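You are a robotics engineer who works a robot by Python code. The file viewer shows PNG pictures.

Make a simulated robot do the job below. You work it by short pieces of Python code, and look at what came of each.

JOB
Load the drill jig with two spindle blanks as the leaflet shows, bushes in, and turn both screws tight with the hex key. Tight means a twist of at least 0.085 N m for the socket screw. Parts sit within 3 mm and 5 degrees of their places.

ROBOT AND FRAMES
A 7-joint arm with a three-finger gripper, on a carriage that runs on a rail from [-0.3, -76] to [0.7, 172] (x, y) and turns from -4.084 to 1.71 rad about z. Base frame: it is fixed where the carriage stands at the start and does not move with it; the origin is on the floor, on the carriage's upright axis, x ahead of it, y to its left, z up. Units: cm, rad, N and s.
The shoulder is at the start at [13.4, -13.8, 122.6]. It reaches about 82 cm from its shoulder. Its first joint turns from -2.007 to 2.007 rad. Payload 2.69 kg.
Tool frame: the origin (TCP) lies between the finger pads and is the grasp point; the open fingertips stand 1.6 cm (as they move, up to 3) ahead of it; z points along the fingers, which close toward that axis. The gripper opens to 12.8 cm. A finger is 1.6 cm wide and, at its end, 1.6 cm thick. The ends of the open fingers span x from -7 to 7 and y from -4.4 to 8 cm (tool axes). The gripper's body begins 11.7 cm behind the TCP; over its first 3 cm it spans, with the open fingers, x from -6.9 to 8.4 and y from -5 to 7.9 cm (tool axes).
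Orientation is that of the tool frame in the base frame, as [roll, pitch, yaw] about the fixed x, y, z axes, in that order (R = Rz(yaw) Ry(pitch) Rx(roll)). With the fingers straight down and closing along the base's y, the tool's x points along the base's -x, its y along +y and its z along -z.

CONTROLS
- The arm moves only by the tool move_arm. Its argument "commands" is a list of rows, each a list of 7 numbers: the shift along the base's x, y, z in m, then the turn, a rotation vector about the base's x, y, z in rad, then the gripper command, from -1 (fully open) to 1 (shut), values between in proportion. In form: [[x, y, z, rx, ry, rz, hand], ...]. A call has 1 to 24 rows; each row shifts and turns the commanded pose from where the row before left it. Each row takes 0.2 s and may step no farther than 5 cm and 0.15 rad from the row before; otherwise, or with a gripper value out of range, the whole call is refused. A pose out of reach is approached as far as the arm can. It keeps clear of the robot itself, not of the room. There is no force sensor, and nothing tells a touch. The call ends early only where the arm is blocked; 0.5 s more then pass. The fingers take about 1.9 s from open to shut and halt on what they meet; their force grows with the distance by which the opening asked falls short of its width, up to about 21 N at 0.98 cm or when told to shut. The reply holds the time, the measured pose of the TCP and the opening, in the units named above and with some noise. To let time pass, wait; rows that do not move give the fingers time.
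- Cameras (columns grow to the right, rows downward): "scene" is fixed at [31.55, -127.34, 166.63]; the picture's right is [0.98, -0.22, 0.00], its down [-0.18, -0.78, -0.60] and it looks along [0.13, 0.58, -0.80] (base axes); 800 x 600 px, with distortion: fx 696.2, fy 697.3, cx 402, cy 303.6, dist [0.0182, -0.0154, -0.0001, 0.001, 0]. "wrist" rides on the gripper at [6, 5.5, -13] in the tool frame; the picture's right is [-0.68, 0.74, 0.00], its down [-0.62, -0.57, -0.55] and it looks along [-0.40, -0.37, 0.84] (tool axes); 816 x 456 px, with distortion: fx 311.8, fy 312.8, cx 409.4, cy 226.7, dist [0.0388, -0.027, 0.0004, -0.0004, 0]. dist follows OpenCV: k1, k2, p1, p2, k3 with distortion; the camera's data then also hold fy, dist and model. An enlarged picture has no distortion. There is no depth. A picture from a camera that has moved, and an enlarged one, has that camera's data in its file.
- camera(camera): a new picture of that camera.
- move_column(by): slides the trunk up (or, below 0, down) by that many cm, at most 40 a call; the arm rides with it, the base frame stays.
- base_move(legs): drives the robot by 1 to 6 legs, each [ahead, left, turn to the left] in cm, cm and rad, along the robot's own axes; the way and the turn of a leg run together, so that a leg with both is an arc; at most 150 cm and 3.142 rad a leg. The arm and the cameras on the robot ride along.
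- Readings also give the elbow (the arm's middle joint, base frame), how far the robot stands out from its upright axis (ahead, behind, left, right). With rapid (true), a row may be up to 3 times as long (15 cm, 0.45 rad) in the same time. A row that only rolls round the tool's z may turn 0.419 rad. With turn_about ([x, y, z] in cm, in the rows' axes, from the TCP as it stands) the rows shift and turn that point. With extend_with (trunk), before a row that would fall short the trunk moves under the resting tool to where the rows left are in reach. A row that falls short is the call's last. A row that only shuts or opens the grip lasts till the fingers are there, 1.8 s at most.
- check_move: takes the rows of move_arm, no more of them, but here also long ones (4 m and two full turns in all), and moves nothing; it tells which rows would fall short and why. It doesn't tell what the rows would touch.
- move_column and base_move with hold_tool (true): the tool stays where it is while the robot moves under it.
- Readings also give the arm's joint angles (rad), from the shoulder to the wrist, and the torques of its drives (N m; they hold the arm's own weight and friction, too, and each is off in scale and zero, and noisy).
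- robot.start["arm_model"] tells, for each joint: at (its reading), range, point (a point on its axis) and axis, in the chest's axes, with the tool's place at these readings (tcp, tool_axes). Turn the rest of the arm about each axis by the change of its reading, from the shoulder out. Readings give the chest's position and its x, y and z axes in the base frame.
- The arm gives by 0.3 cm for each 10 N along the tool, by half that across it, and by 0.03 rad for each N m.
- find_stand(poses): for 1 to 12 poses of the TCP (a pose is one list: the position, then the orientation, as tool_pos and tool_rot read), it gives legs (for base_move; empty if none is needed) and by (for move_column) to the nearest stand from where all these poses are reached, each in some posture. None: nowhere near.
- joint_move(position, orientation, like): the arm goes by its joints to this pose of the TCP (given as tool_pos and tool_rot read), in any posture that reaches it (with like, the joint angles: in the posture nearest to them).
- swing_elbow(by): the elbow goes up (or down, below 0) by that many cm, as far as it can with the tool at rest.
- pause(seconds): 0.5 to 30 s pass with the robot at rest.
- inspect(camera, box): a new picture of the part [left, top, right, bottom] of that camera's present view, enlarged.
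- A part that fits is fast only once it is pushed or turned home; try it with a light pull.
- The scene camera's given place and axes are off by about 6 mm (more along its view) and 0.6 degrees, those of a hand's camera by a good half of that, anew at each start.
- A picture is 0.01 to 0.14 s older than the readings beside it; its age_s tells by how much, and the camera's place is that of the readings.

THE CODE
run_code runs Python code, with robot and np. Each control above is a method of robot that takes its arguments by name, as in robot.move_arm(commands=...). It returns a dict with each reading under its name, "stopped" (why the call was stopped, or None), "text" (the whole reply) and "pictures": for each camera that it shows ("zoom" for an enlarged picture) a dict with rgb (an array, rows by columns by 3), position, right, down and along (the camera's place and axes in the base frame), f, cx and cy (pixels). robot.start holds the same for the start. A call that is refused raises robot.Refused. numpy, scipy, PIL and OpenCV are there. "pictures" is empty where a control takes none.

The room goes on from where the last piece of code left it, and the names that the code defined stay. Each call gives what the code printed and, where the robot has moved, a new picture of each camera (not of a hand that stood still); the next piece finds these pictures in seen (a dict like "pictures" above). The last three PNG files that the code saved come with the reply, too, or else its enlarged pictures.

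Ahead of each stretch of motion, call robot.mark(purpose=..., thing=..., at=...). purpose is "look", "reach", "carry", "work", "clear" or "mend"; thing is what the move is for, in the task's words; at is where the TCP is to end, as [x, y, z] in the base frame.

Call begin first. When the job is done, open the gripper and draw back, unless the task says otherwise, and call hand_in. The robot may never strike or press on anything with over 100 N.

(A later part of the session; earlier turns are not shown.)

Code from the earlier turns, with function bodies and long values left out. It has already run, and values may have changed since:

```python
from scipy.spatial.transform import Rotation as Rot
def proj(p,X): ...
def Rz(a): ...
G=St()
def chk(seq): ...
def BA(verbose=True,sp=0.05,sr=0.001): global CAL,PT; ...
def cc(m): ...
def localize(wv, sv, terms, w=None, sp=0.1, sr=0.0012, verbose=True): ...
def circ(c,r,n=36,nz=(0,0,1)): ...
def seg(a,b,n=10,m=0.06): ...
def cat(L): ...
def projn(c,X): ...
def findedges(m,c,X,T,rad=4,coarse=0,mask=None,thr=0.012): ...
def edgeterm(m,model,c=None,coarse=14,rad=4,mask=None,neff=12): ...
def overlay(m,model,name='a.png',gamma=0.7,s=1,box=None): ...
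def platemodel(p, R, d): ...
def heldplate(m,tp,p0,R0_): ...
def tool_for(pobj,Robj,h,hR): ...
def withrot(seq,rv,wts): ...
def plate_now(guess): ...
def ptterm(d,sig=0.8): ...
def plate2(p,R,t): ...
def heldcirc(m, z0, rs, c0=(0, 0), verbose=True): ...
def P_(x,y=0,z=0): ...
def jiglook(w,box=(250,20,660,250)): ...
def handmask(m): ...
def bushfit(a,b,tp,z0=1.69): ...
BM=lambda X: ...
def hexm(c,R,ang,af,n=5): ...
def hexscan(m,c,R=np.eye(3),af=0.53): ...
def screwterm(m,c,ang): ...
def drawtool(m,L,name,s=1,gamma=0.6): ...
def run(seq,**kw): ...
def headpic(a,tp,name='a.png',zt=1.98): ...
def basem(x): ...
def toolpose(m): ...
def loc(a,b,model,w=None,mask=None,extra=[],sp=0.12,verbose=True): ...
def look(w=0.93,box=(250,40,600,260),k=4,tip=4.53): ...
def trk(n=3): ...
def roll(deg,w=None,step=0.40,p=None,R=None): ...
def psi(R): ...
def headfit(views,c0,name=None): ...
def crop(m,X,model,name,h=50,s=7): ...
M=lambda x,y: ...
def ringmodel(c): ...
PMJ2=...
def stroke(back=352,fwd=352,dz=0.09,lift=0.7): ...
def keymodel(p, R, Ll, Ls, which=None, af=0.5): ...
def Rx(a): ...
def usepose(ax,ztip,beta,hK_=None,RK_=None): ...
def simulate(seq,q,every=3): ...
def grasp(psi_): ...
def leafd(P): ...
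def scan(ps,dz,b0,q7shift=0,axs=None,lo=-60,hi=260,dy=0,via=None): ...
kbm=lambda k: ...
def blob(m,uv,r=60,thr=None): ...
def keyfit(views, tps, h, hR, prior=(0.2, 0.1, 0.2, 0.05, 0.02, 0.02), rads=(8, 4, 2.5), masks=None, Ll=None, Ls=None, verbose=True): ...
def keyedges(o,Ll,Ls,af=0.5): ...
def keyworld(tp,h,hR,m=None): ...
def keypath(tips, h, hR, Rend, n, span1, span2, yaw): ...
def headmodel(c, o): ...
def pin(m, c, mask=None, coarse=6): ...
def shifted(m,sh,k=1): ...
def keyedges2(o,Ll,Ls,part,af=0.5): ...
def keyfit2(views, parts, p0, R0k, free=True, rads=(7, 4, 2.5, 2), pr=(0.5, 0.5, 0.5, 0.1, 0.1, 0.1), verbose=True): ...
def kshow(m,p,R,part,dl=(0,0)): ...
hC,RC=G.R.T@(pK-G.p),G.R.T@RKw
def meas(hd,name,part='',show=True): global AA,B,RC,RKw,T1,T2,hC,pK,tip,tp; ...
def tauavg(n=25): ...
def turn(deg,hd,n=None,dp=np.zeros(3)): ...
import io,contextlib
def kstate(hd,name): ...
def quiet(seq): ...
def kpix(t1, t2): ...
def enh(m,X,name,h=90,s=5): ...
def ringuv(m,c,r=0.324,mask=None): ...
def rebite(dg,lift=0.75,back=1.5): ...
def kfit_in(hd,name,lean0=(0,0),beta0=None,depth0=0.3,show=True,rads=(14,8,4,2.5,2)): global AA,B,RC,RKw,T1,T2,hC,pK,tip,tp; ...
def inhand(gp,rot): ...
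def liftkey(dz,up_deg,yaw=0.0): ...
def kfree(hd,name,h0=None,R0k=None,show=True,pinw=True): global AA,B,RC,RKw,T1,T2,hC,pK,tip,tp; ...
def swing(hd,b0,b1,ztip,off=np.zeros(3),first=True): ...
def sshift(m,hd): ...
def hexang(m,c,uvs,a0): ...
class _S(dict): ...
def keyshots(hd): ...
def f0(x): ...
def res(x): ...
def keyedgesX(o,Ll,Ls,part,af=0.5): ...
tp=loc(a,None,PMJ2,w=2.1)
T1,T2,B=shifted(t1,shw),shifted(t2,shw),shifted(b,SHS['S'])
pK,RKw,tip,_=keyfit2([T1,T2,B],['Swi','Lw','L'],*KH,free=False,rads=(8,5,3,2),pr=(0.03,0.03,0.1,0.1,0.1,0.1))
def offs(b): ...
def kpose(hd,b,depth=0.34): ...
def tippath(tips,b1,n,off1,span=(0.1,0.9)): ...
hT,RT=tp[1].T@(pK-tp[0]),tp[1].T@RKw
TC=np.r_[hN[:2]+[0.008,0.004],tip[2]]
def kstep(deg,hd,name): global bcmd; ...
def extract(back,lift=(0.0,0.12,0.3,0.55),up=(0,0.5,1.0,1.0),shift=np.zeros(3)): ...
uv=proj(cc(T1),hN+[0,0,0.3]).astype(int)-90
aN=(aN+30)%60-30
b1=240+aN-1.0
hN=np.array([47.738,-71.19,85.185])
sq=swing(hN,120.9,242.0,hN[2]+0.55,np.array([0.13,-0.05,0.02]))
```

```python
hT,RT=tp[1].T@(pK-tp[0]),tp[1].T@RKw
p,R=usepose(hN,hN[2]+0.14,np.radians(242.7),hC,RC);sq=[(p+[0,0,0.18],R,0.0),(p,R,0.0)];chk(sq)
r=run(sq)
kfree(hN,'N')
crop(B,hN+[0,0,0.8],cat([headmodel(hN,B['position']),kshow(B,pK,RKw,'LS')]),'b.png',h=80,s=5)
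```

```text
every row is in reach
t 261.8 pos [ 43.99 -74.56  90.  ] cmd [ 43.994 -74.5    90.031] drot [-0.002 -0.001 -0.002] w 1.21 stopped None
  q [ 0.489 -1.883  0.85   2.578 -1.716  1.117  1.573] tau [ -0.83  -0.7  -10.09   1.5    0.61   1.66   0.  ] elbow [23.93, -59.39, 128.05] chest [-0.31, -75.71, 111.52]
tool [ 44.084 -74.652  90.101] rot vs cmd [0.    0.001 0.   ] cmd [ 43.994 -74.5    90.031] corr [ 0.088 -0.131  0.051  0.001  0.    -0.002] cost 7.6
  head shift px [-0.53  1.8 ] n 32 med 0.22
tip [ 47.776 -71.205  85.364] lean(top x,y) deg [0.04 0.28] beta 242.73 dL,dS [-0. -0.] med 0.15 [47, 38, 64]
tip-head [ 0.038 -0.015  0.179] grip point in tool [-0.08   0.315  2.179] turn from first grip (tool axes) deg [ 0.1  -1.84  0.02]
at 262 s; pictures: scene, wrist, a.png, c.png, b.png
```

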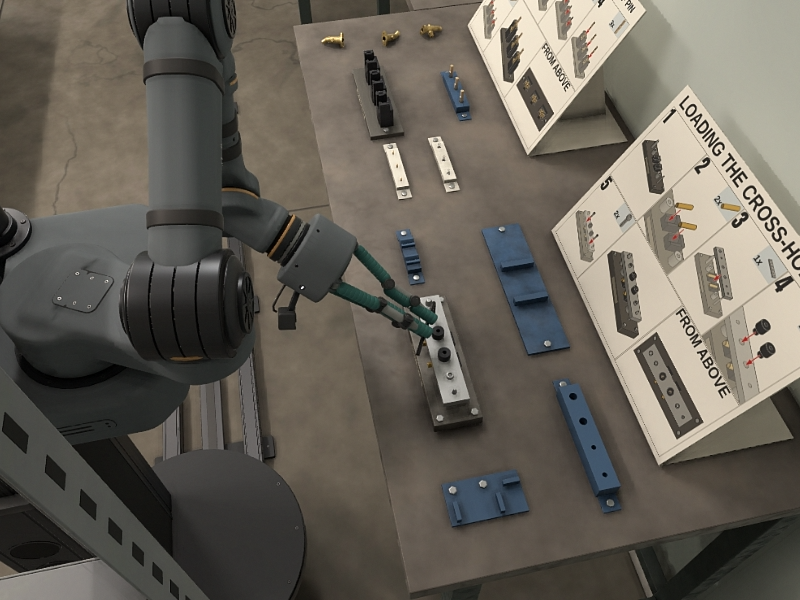

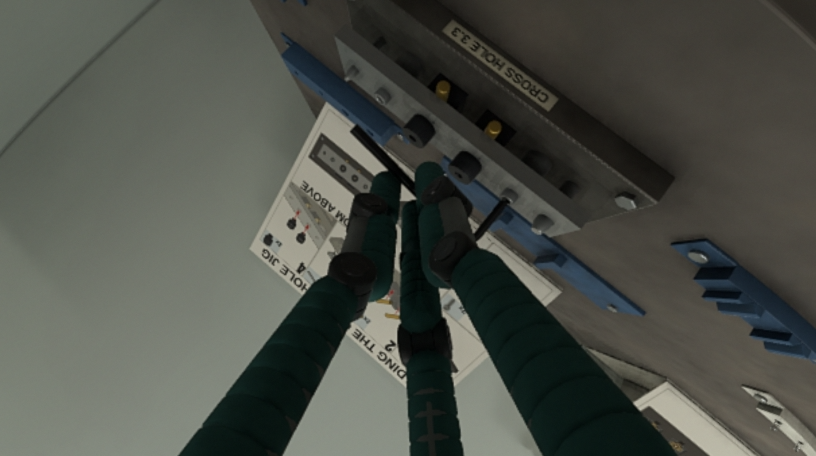

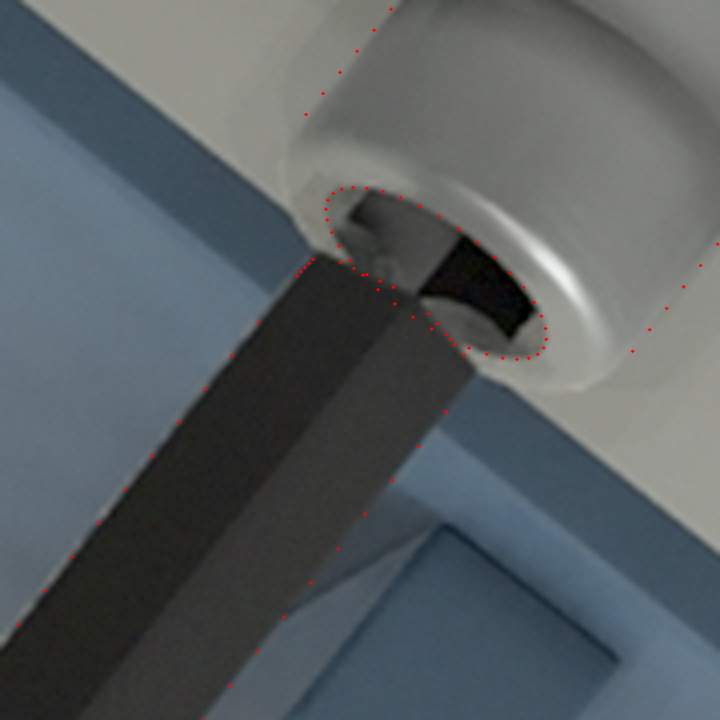

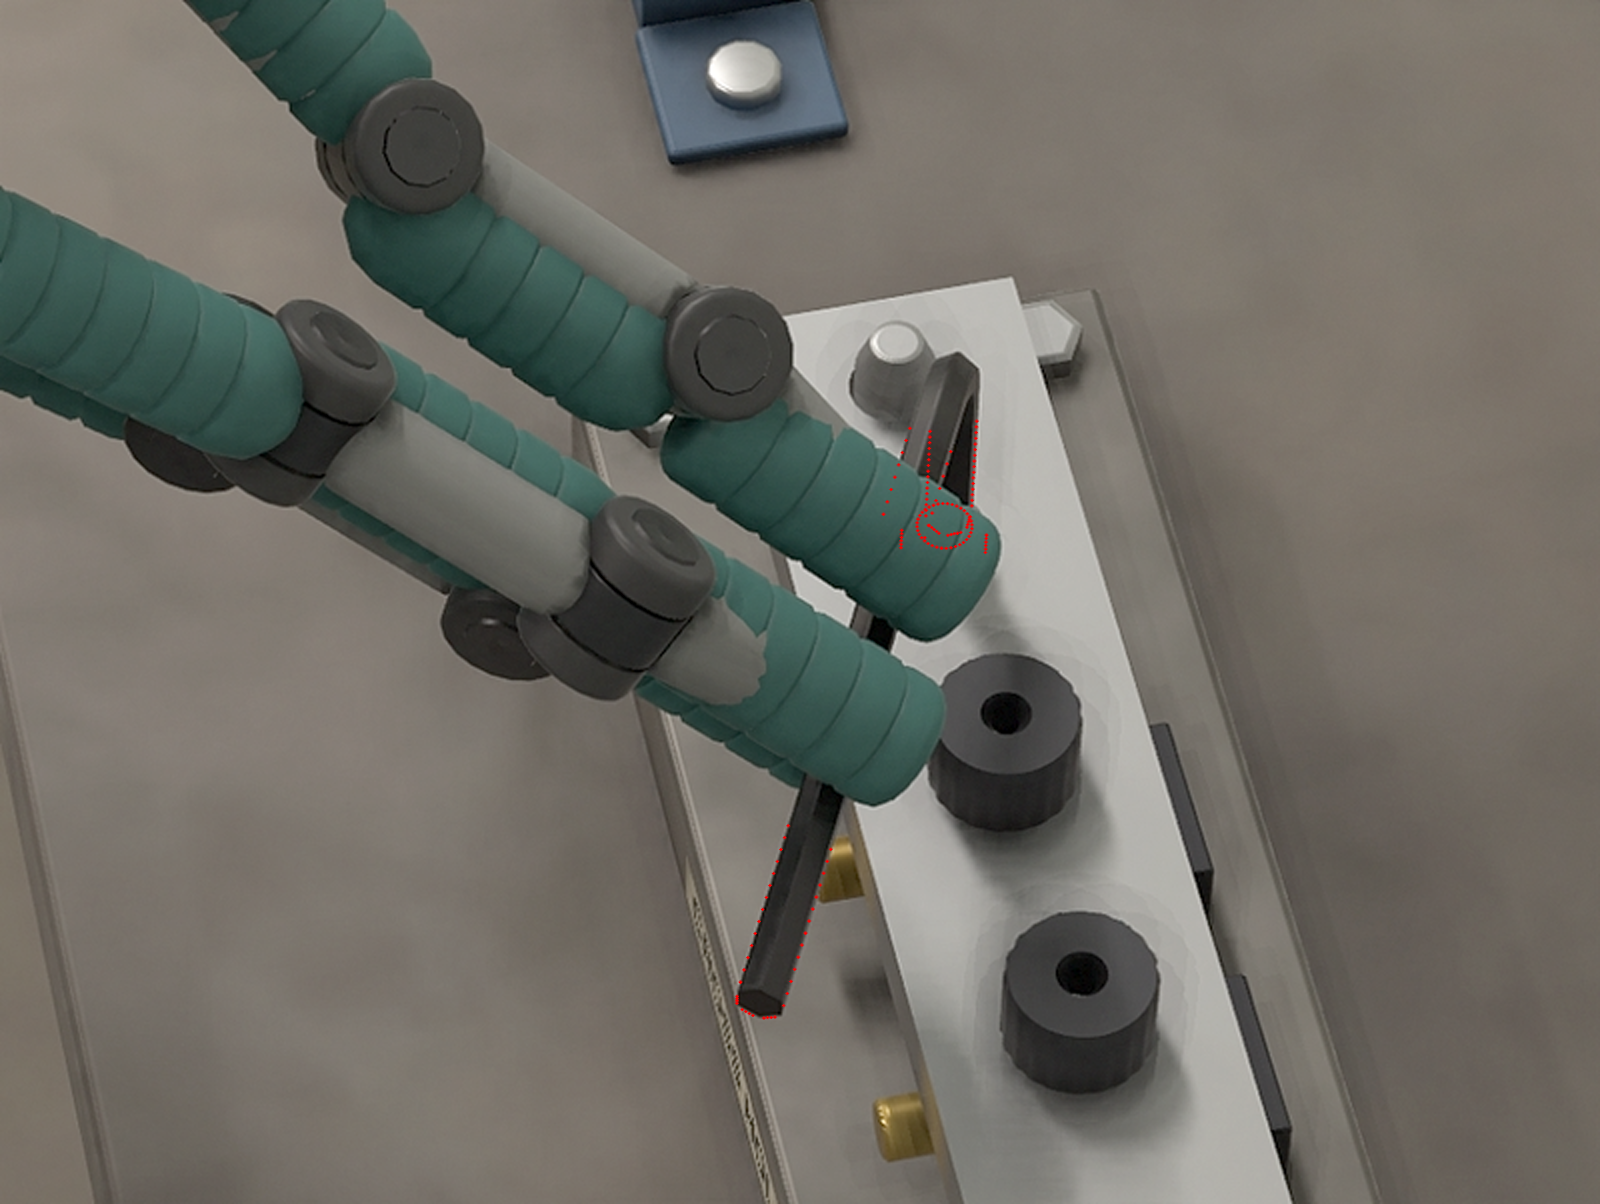

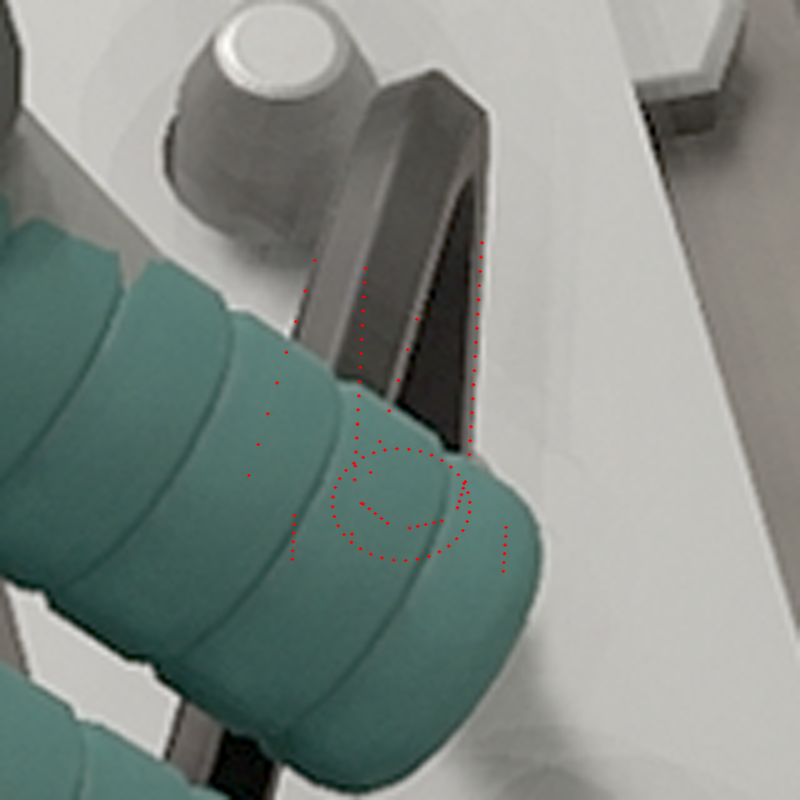

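```python
hT,RT=tp[1].T@(pK-tp[0]),tp[1].T@RKw
p=G.p+[-0.035,0.01,0]
r=run([(p-[0,0,0.1],G.R,0.0),(p-[0,0,0.23],G.R,0.0),(p-[0,0,0.36],G.R,0.0),(p-[0,0,0.48],G.R,0.0)])
meas(hN,'N','i');print(tp[0]-G.p)
```

```text
t 263.1 pos [ 44.08 -74.54  89.65] cmd [ 43.959 -74.49   89.551] drot [-0.003 -0.001 -0.002] w 1.21 stopped None
  q [ 0.49  -1.887  0.871  2.566 -1.717  1.115  1.581] tau [ -0.43  -1.41 -10.27   1.04   0.31   1.6    0.08] elbow [23.7, -59.52, 127.49] chest [-0.33, -75.72, 111.52]
tool [ 44.045 -74.618  89.66 ] rot vs cmd [-0.002 -0.001 -0.002] cmd [ 43.959 -74.49   89.551] corr [ 0.119 -0.189  0.083  0.001  0.    -0.001] cost 7.9
tip [ 47.711 -71.173  84.919] lean(top x,y) deg [0.52 0.03] beta 242.71 dL,dS [ 0. -0.] med 0.14 [32, 38, 69]
tip-head [-0.027  0.017 -0.266] | in tool: origin [ 0.008  0.005 -0.004] tip [ 0.005  0.026 -0.04 ] turn (key axes) deg [ 0.71 -0.12 -0.06]
[ 0.086 -0.127  0.109]
at 263 s; pictures: scene, wrist, a.png, b.png
```

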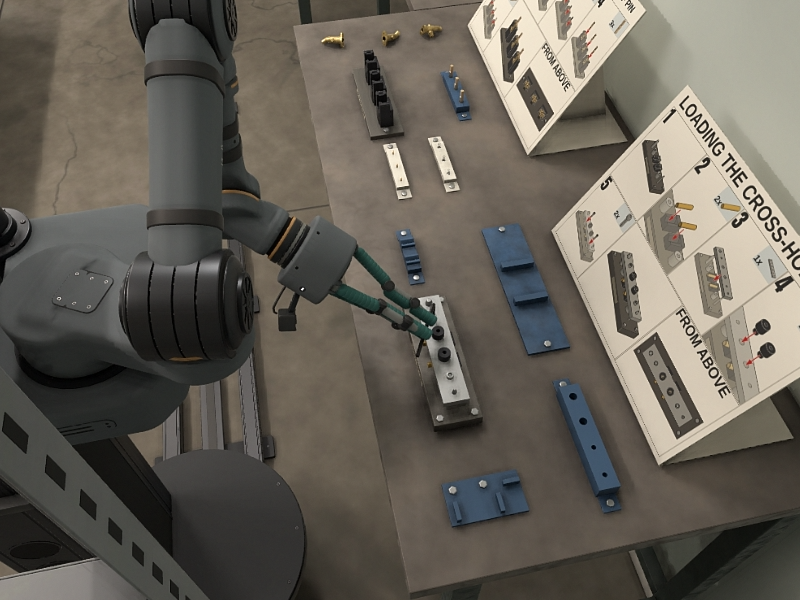

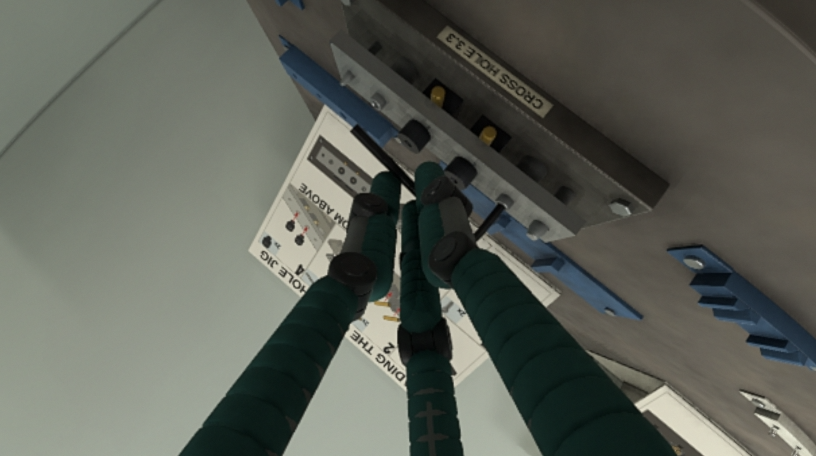

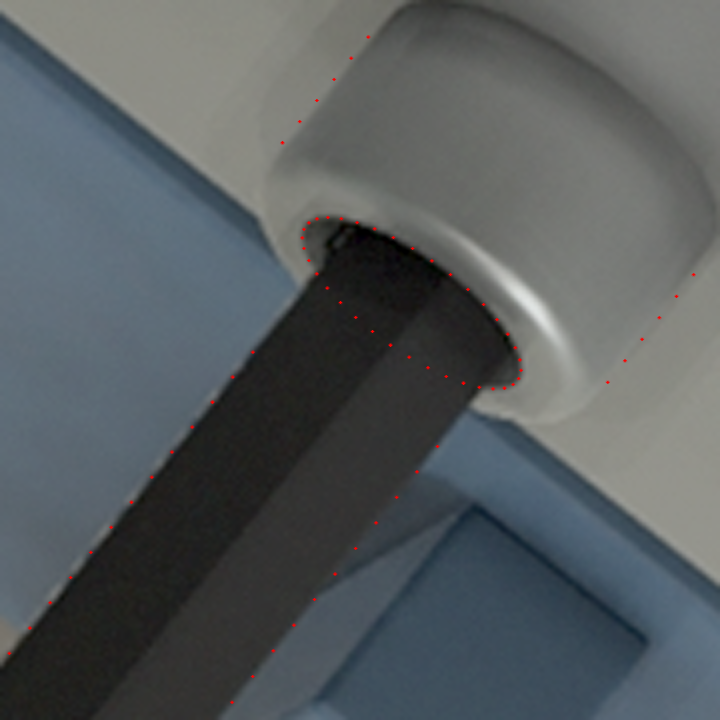

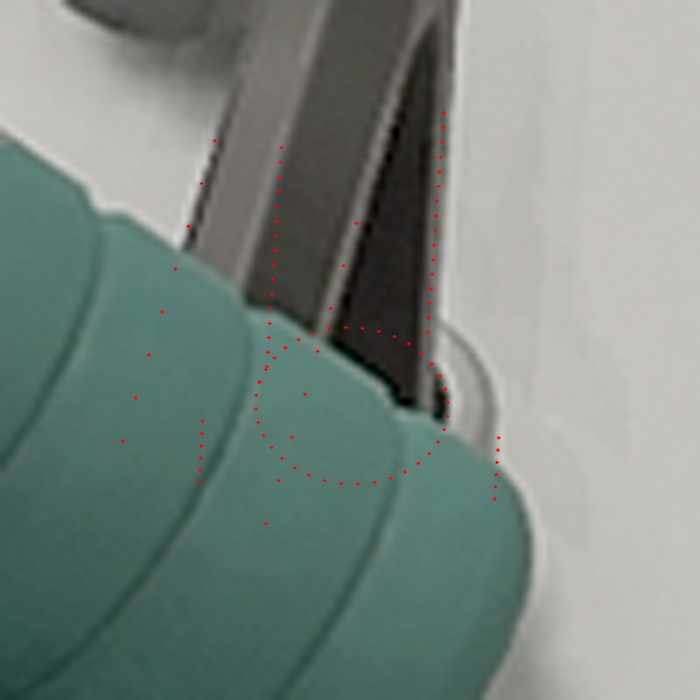

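```python
TC=np.r_[hN[:2]+[0.008,0.004],tip[2]];bcmd=242.7
RAW={}
for part,m in (('Swi',T1),('Lw',T2)):
    c=dict(m);Rc=CAL['hR'];c.update(position=CAL['hp'],right=Rc[:,0],down=Rc[:,1],along=Rc[:,2]);RAW[part]=c
PX0=kpix(T1,T2);K4=[kstate(hN,'N')]
def kstep(deg,hd,name,dz=0.0):
    global bcmd
    sq=[(p+[0,0,dz],R,w) for p,R,w in turn(deg,hd)];r=quiet(sq);bcmd-=deg;d=kstate(hd,name);d['px']=kpix(T1,T2)-PX0;print('     px',d['px'].round(1),'q',d['q'].round(2));d['stop']=r['stopped'];return d
robot.mark(purpose='work',thing='second socket screw, with the hex key',at=[float(v) for v in turn(112,hN)[-1][0]])
for dg,dz in ((18,-0.03),(18,0),(15,0),(15,0)):
    d=kstep(dg,hN,'N',dz);K4.append(d)
    if d['stop'] or d['be']-bcmd>2.0 or np.abs(d['px']).max()>7 or d['tip'][2]>-0.2: break
meas(hN,'N','i')
```

```text
cmd 242.7 key 242.71 lag 0.01 inhand rot [ 0.71 -0.12 -0.09] slip [0.007 0.003 0.007] tool err [ 0.07 -0.16  0.06] [-0.12 -0.05 -0.12] tip [-0.03  0.02 -0.26] lean [0.5 0. ] w 1.21 tau [ -0.43  -1.41 -10.27   1.04   0.31   1.6    0.08]
cmd 224.7 key 227.23 lag 2.53 inhand rot [-0.31 -2.43 -1.28] slip [-0.015 -0.091  0.18 ] tool err [ 0.1  -0.15  0.03] [-0.26  0.13  0.08] tip [ 0.02  0.05 -0.22] lean [-0.9 -0.2] w 1.21 tau [ -0.73  -1.43 -12.29   0.04   0.24   1.1    0.15]
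     px [-2.8 -2.5  3.7  3.7] q [ 0.29 -1.61  0.87  2.37 -1.35  1.15  1.32]
tool [ 43.124 -73.3    89.625] rot vs cmd [-0.004  0.002  0.001] cmd [ 43.123 -73.158  89.516] corr [ 0.104 -0.017  0.165 -0.002  0.002  0.   ] cost 15.9
tip [ 47.759 -71.138  84.958] lean(top x,y) deg [-0.93 -0.14] beta 227.27 dL,dS [0. 0.] med 0.31 [32, 39, 56]
tip-head [ 0.021  0.052 -0.227] | in tool: origin [-0.002 -0.073 -0.048] tip [-0.076 -0.082 -0.036] turn (key axes) deg [-0.32 -2.47 -1.27]
at 264 s; pictures: scene, wrist, a.png, b.png
```

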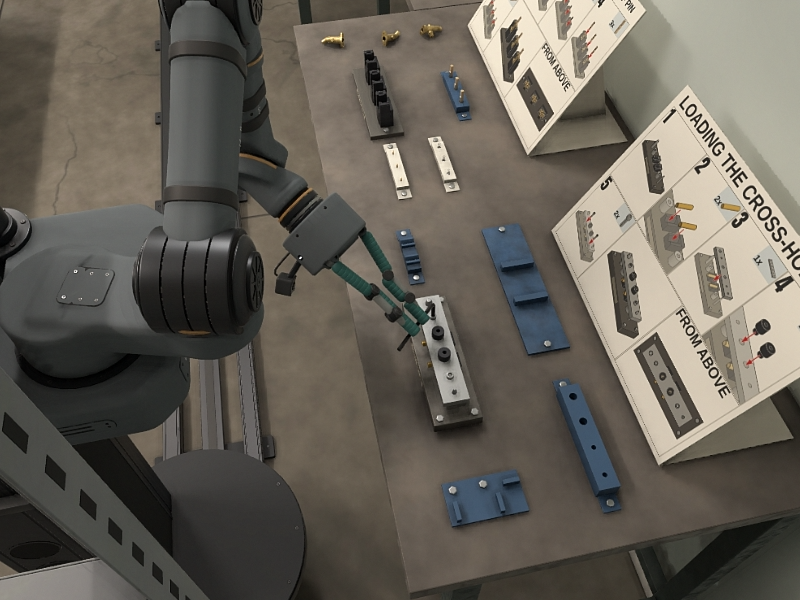

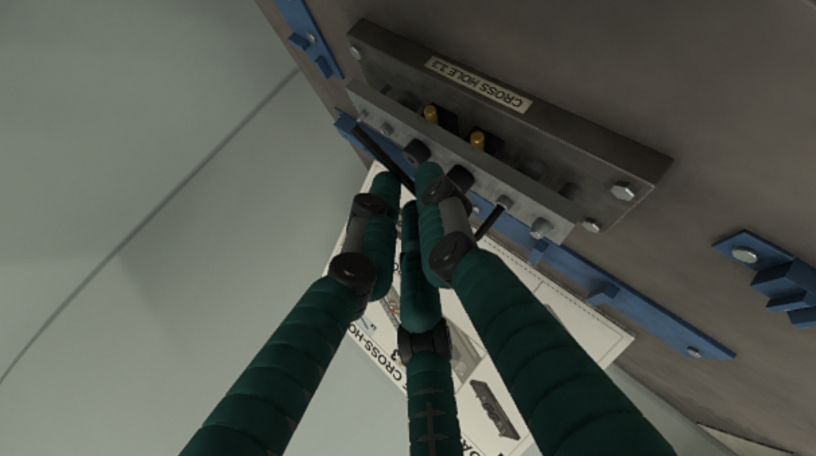

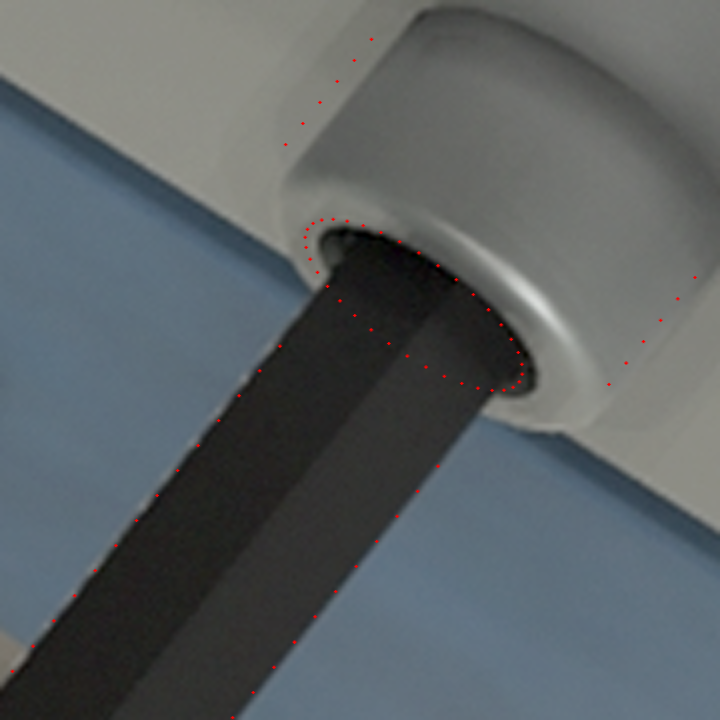

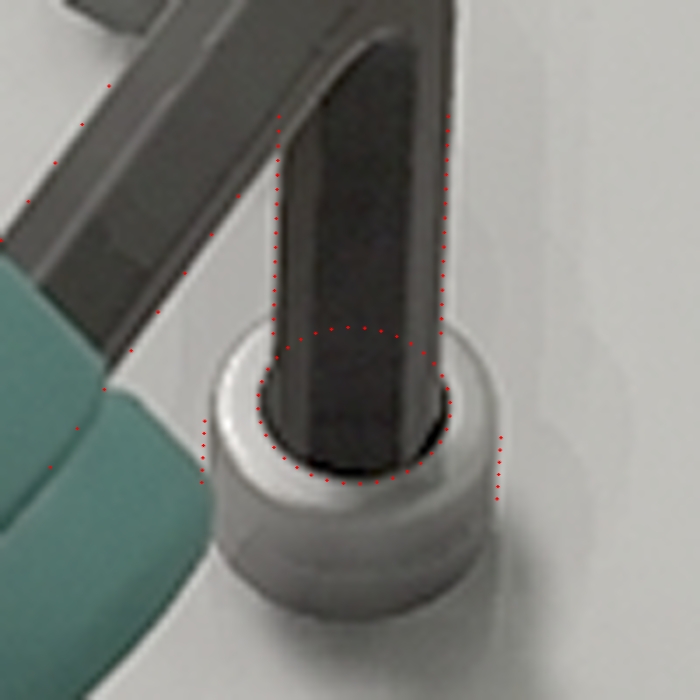

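```python
kfit_in(hN,'N',lean0=(-0.7,0),beta0=227.2,depth0=0.27,rads=(8,4,2.5,2))
print(tp[0]-G.p,G.R.T@(tp[0]-G.p))
overlay(AA,PMJ2,'b.png')
```

```text
tool [ 43.131 -73.305  89.622] rot vs cmd [-0.005  0.002  0.001] cmd [ 43.123 -73.158  89.516] corr [ 0.111 -0.022  0.162 -0.002  0.002  0.   ] cost 16.3
  head shift px [3.13 3.53] n 30 med 0.21
tip [ 47.75  -71.187  84.939] lean(top x,y) deg [-1.11  0.31] beta 227.27 dL,dS [ 0. -0.] med 0.32 [32, 39, 56]
tip-head [ 0.012  0.003 -0.246] grip point in tool [-0.063  0.227  2.357] was [-0.08   0.315  2.179] turn (key axes) deg [-0.77 -2.47 -1.08]
[ 0.008 -0.146  0.106] [ 0.096 -0.148  0.042]
at 264 s; pictures: a.png, c.png, b.png
```

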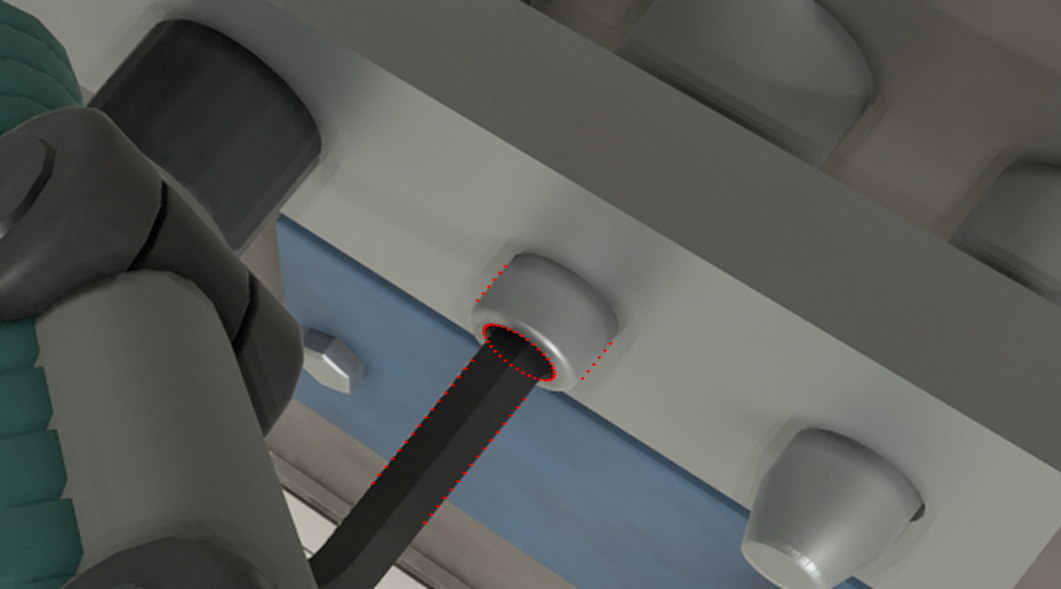

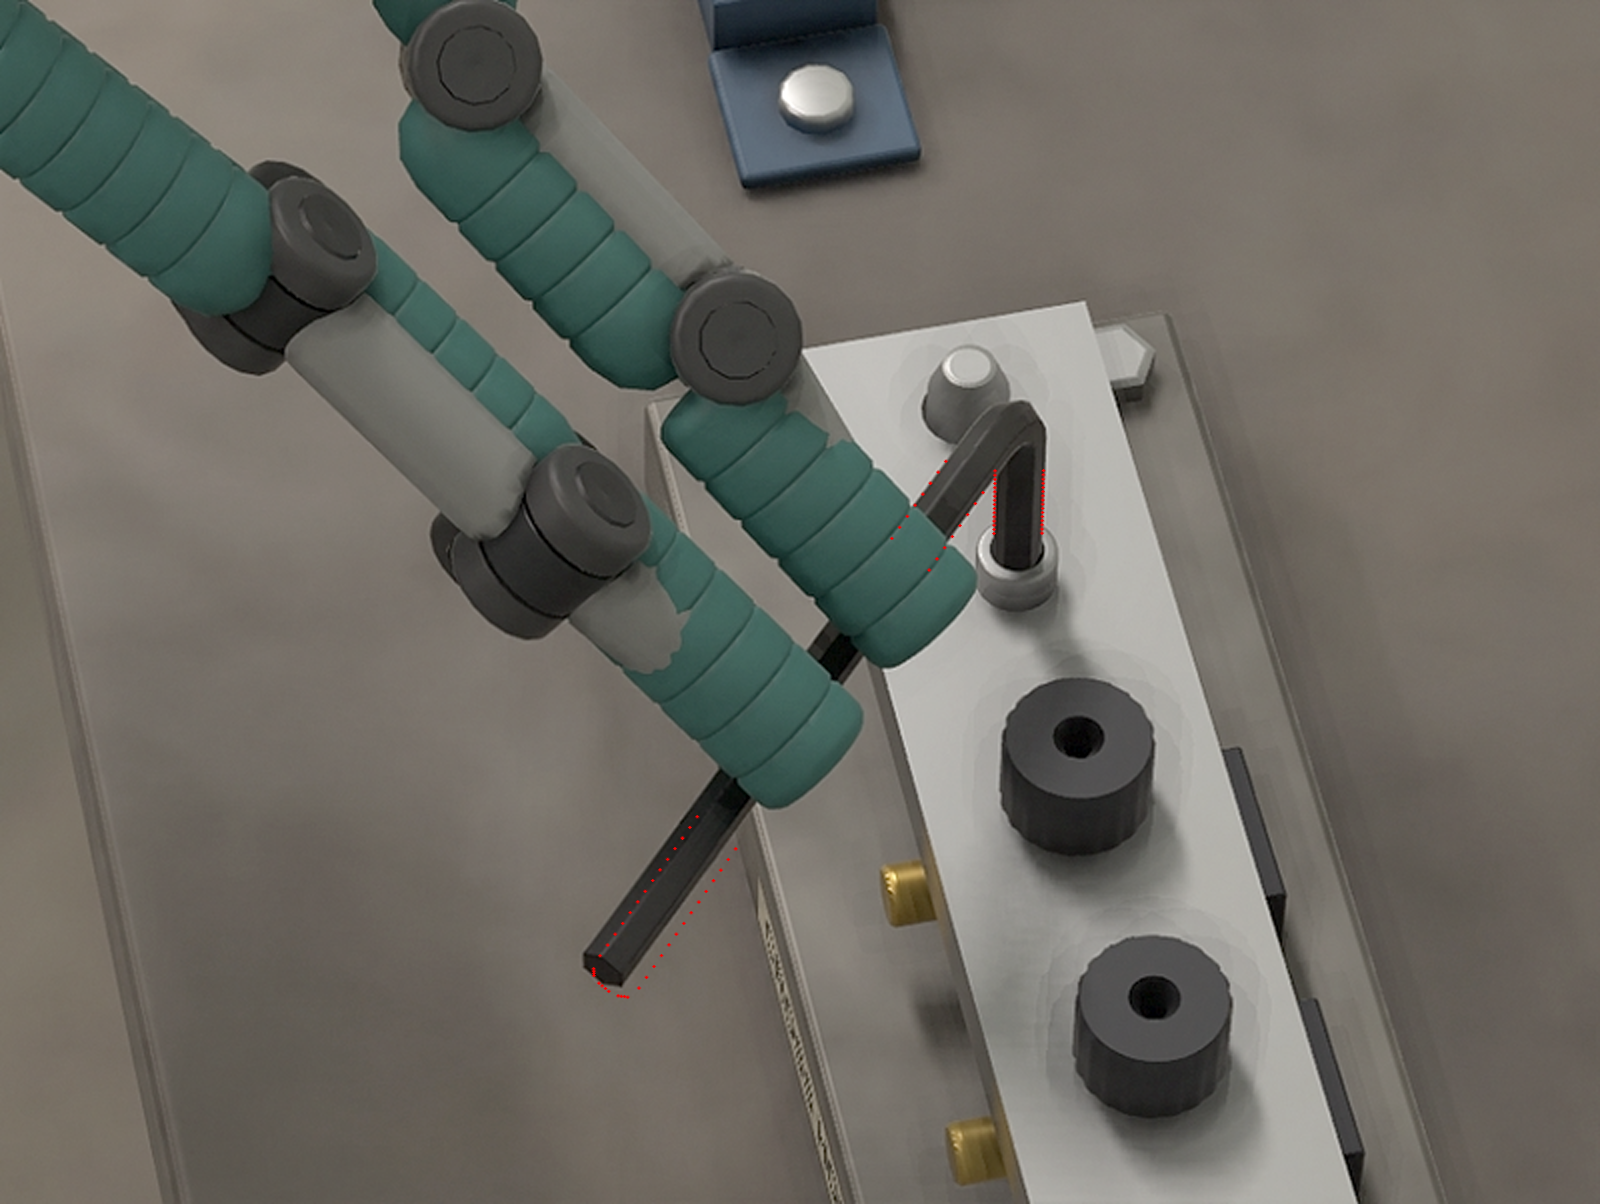

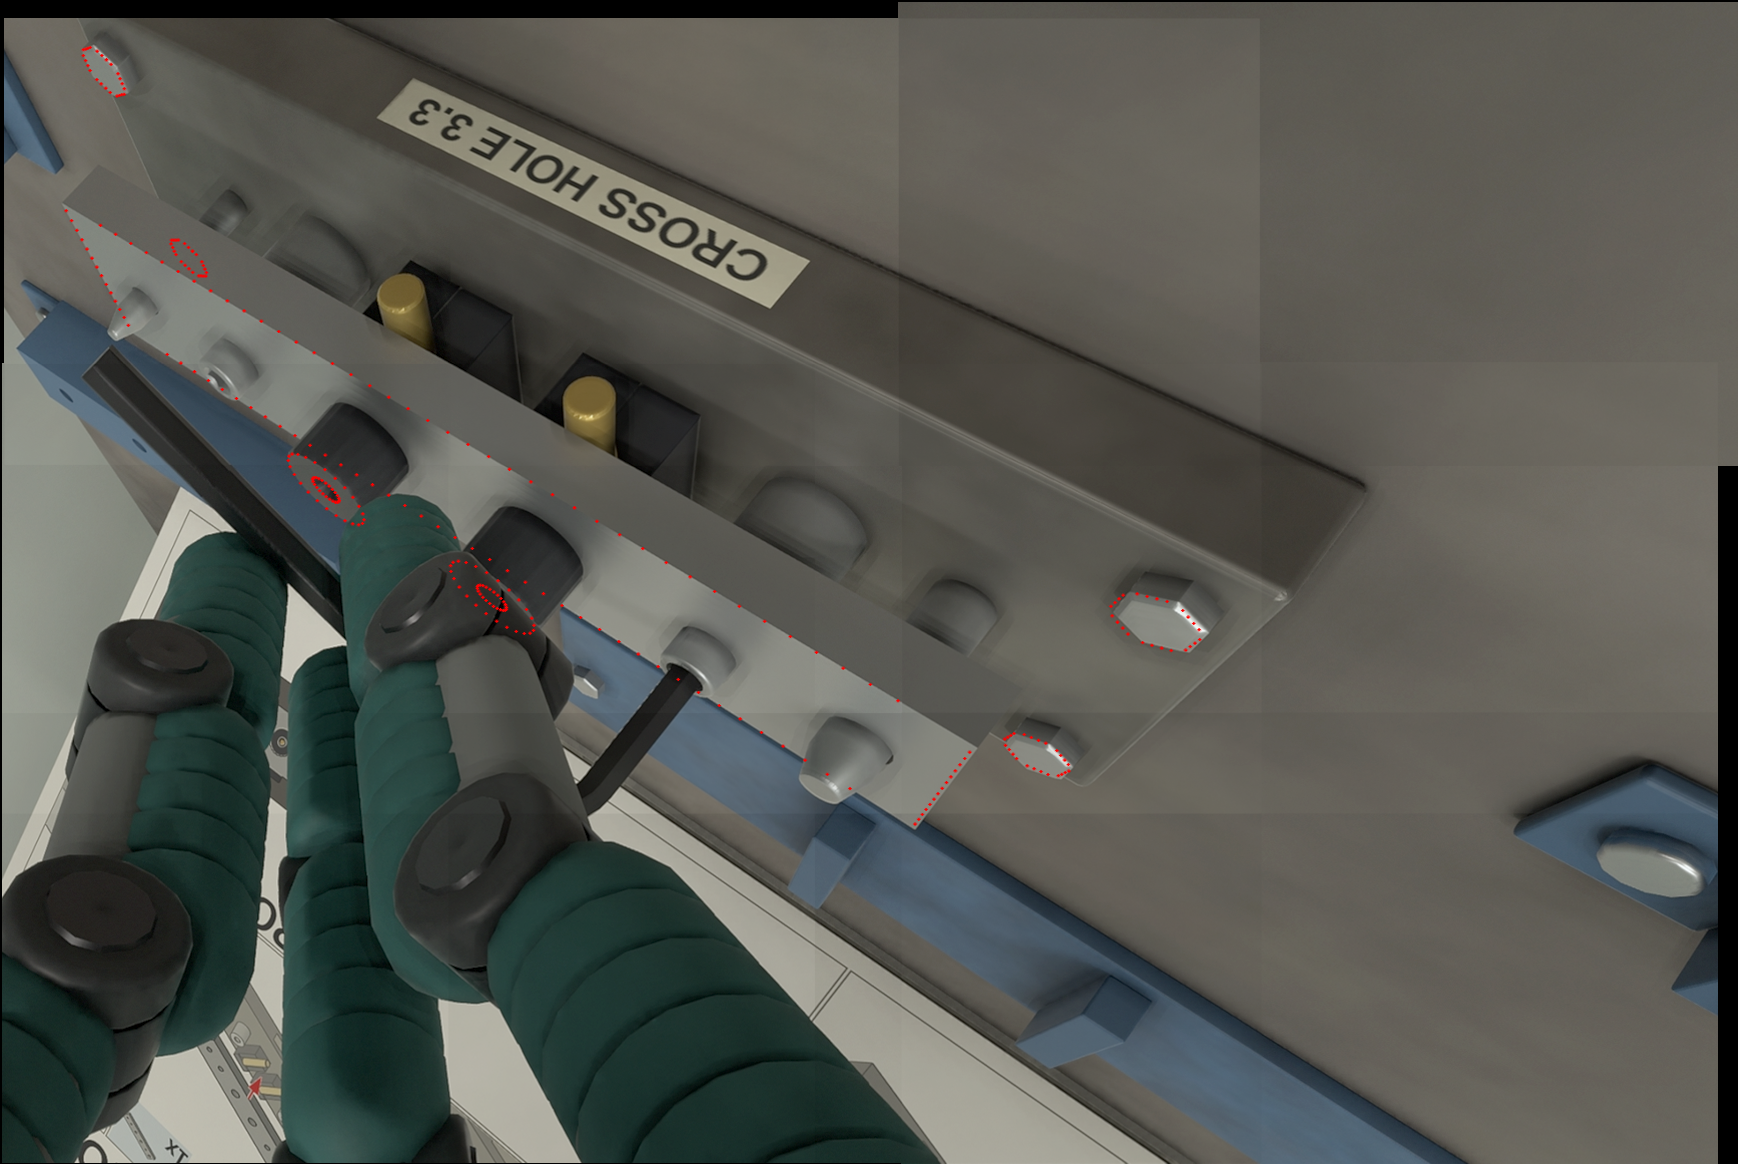

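```python
def loc(a,b,model,w=None,mask=None,extra=[],sp=0.15,verbose=True):
    mk=handmask(a) if mask is None else mask;best=None
    for co,rads in ((int(a['f']/60),(5,4,2.5)),(int(a['f']/60),(9,7,5,3,2.5)),(0,(12,8,5,3,2.5))):
        a.pop('fit',None);a.pop('tfit',None)
        for j,rad in enumerate(rads):
            tp=localize(a,b,[edgeterm(a,model,mask=mk,coarse=co if j==0 else 0,rad=rad,neff=30)]+extra,w=w,sp=sp,sr=0.002,verbose=False)
        c=cc(a);ok,P,N=findedges(a,c,*model,2.5,0,mk);e=np.abs(np.sum((projn(c,model[0][ok])-P[ok])*N[ok],1));sc=np.sum(np.exp(-e**2/(2*0.7**2)))
        if best is None or sc>best[0]: best=(sc,a['fit'],a['tfit'],ok.sum())
    a['fit'],a['tfit']=best[1],best[2];tp=best[2]
    if verbose: print('tool',tp[0],'rot vs cmd',Rot.from_matrix(tp[1]@G.R.T).as_rotvec(),'cmd',G.p,'score',round(best[0]),best[3])
    return tp
kfit_in(hN,'N',lean0=(-0.3,0),beta0=225.2,depth0=0.28,rads=(8,4,2.5,2))
print(tp[0]-G.p,G.R.T@(tp[0]-G.p))
```

```text
tool [ 43.196 -73.351  89.616] rot vs cmd [-0.004  0.005  0.001] cmd [ 43.123 -73.158  89.516] score 152 210
  head shift px [-0.03  2.12] n 30 med 0.06
tip [ 47.741 -71.192  84.88 ] lean(top x,y) deg [-0.34  0.54] beta 226.16 dL,dS [-0. -0.] med 0.13 [32, 38, 80]
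tip-head [ 0.003 -0.002 -0.305] grip point in tool [-0.077  0.296  2.225] was [-0.08   0.315  2.179] turn (key axes) deg [-0.52 -1.39 -0.46]
[ 0.073 -0.193  0.1  ] [ 0.081 -0.183  0.112]
at 264 s; pictures: a.png, b.png, c.png
```

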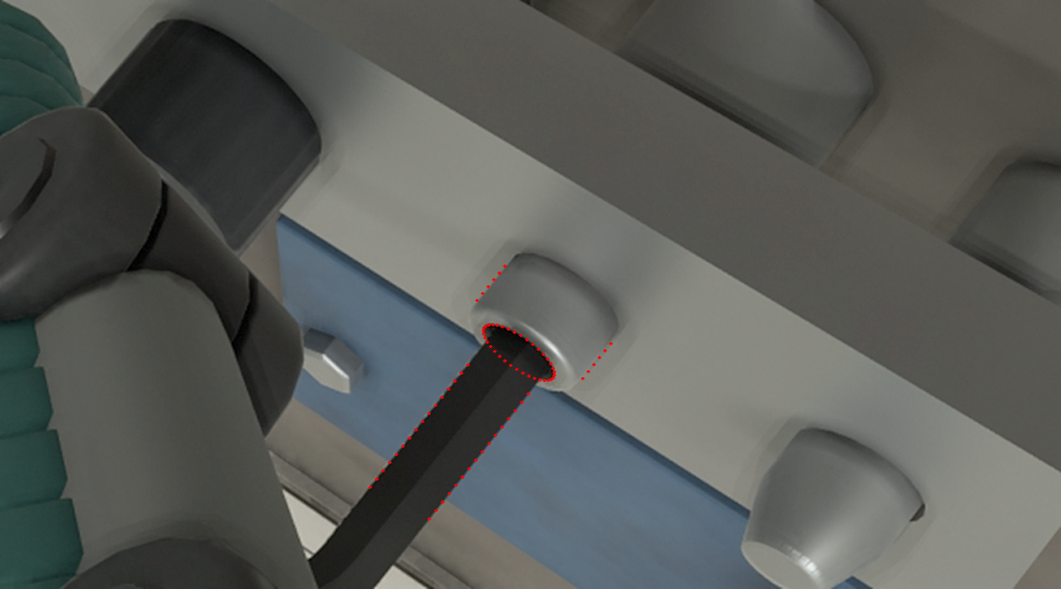

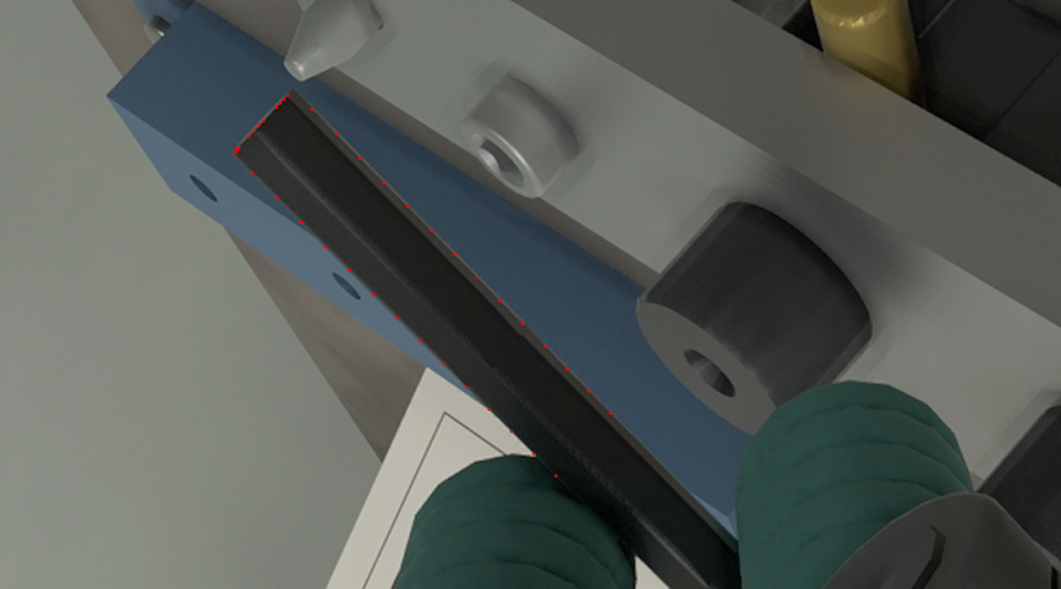

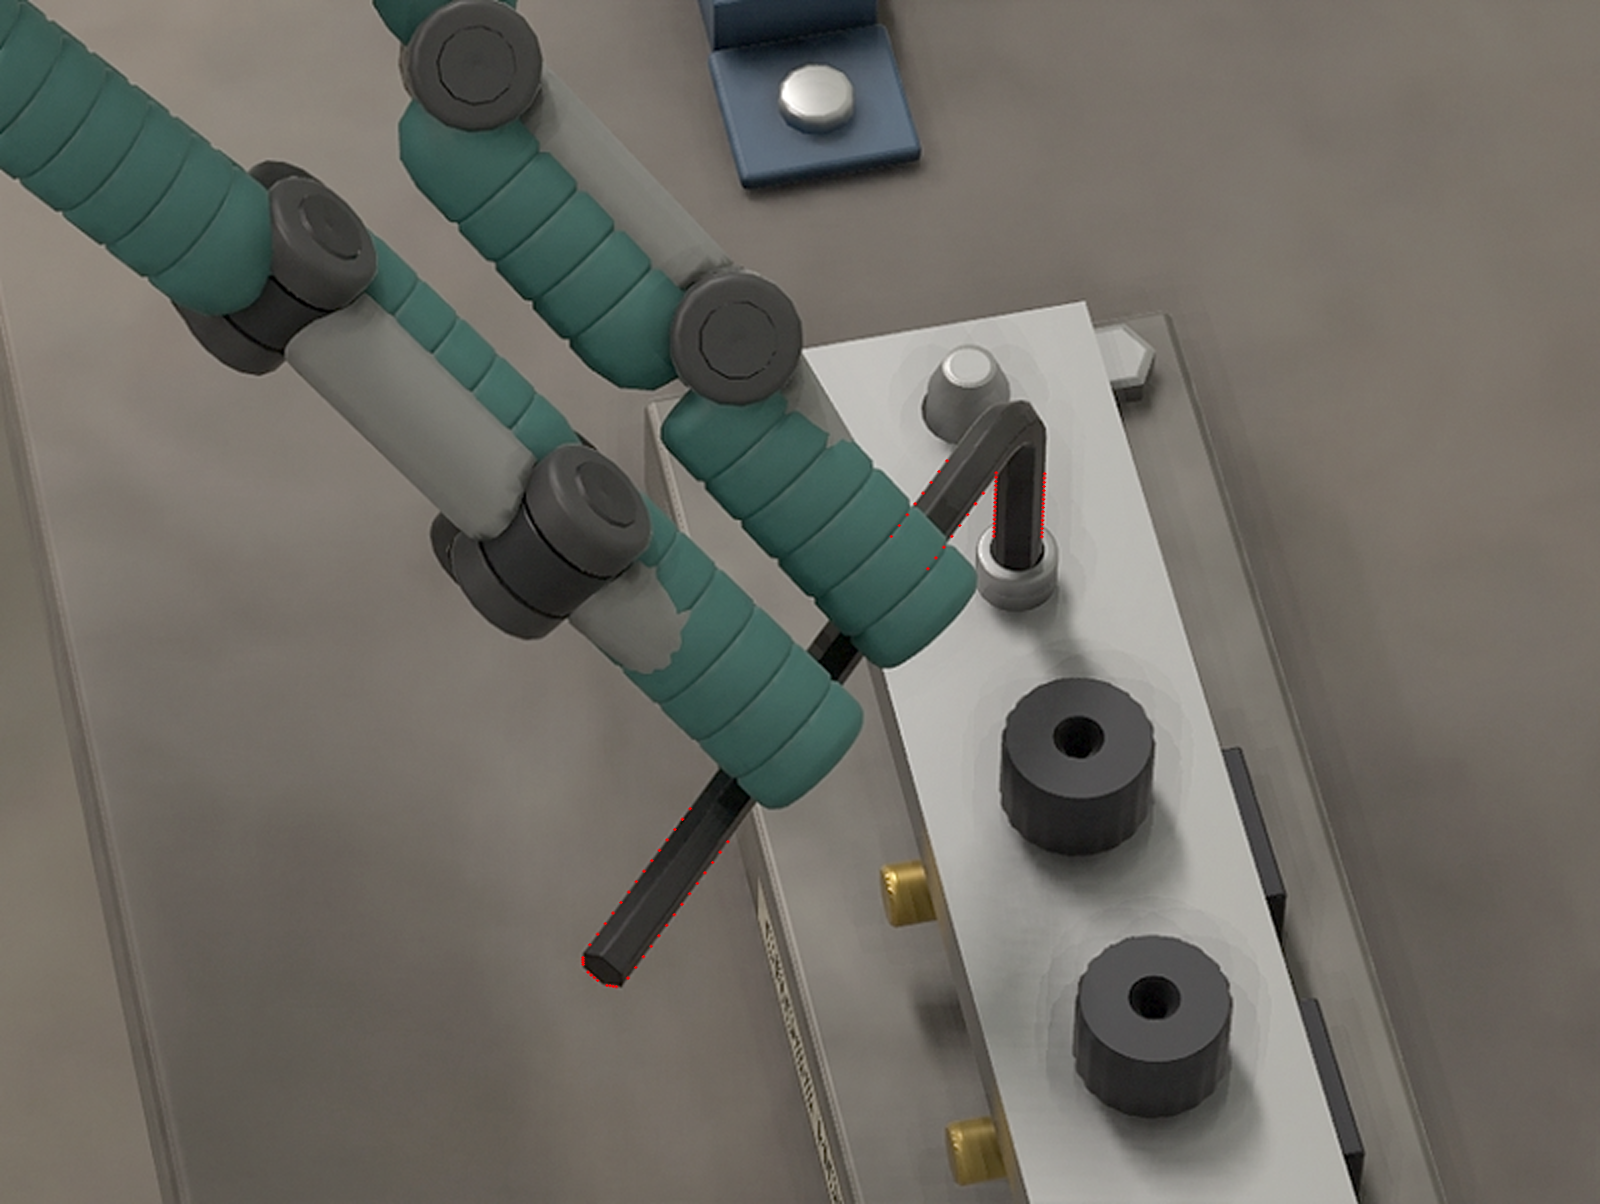

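```python
def kstep2(deg,hd,name):
    global bcmd
    be0=np.degrees(np.arctan2(-RKw[1,0],-RKw[0,0]))%360;l0=np.degrees(-RKw[:2,1]);dp=hd[2]-tip[2]
    if deg: r=quiet(turn(deg,hd));bcmd-=deg
    else: r=G.last
    with contextlib.redirect_stdout(io.StringIO()): kfit_in(hd,name,lean0=l0,beta0=be0-deg,depth0=dp,rads=(9,5,2.5,2),show=True)
    be=np.degrees(np.arctan2(-RKw[1,0],-RKw[0,0]))%360;rv=np.degrees(Rot.from_matrix(RT.T@tp[1].T@RKw).as_rotvec());gp=tp[1].T@(pK+RKw@[-4.77,0,0]-tp[0]);err=G.R.T@(tp[0]-G.p)
    d=dict(be=be,rv=rv,gp=gp,err=err,tip=tip-hd,stop=r['stopped'])
    print('cmd %.1f key %.2f lag %.2f'%(bcmd,be,be-bcmd),'inhand',rv.round(2),'grip',gp.round(3),'tool err',err.round(2),np.degrees(Rot.from_matrix(tp[1]@G.R.T).as_rotvec()).round(2),'tip',(tip-hd).round(2),'lean',np.degrees(-RKw[:2,1]).round(1),'tau',G.last['joint torques']);return d
for dg in (10,10,10,10):
    d=kstep2(dg,hN,'N');K4.append(d)
    if d['stop'] or d['be']-bcmd>3.5 or d['gp'][2]>2.4 or d['tip'][2]>-0.2 or d['err'][2]>0.33: break
```

```text
cmd 214.7 key 216.09 lag 1.39 inhand [-0.71 -1.56 -0.85] grip [-0.066  0.302  2.192] tool err [ 0.06 -0.18  0.13] [-0.43  0.59 -0.19] tip [ 0.  -0.  -0.3] lean [-0.4  0.8] tau [-1.01, -1.89, -12.07, -0.38, 0.09, 0.96, 0.13]
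cmd 204.7 key 206.30 lag 1.60 inhand [-0.87 -1.77 -0.69] grip [-0.066  0.301  2.203] tool err [ 0.07 -0.18  0.13] [-0.21  0.39 -0.19] tip [ 0.  -0.  -0.3] lean [-0.4  0.9] tau [-0.99, -1.97, -13.83, -1.29, -0.19, 0.51, 0.22]
cmd 194.7 key 196.31 lag 1.61 inhand [-0.71 -1.74 -0.92] grip [-0.07   0.296  2.208] tool err [ 0.08 -0.17  0.12] [-0.35  0.43 -0.15] tip [-0.   -0.   -0.29] lean [-0.4  1. ] tau [-1.5, -1.97, -14.27, -1.53, 0.16, 0.62, 0.16]
cmd 184.7 key 186.98 lag 2.28 inhand [-0.41 -2.3  -0.88] grip [-0.069  0.299  2.224] tool err [ 0.07 -0.2   0.14] [-0.27  0.71 -0.03] tip [-0.01  0.03 -0.31] lean [0.  0.8] tau [-1.37, -1.87, -14.83, -1.79, -0.08, 0.54, 0.21]
at 267 s; pictures: scene, wrist, a.png, b.png, c.png
```

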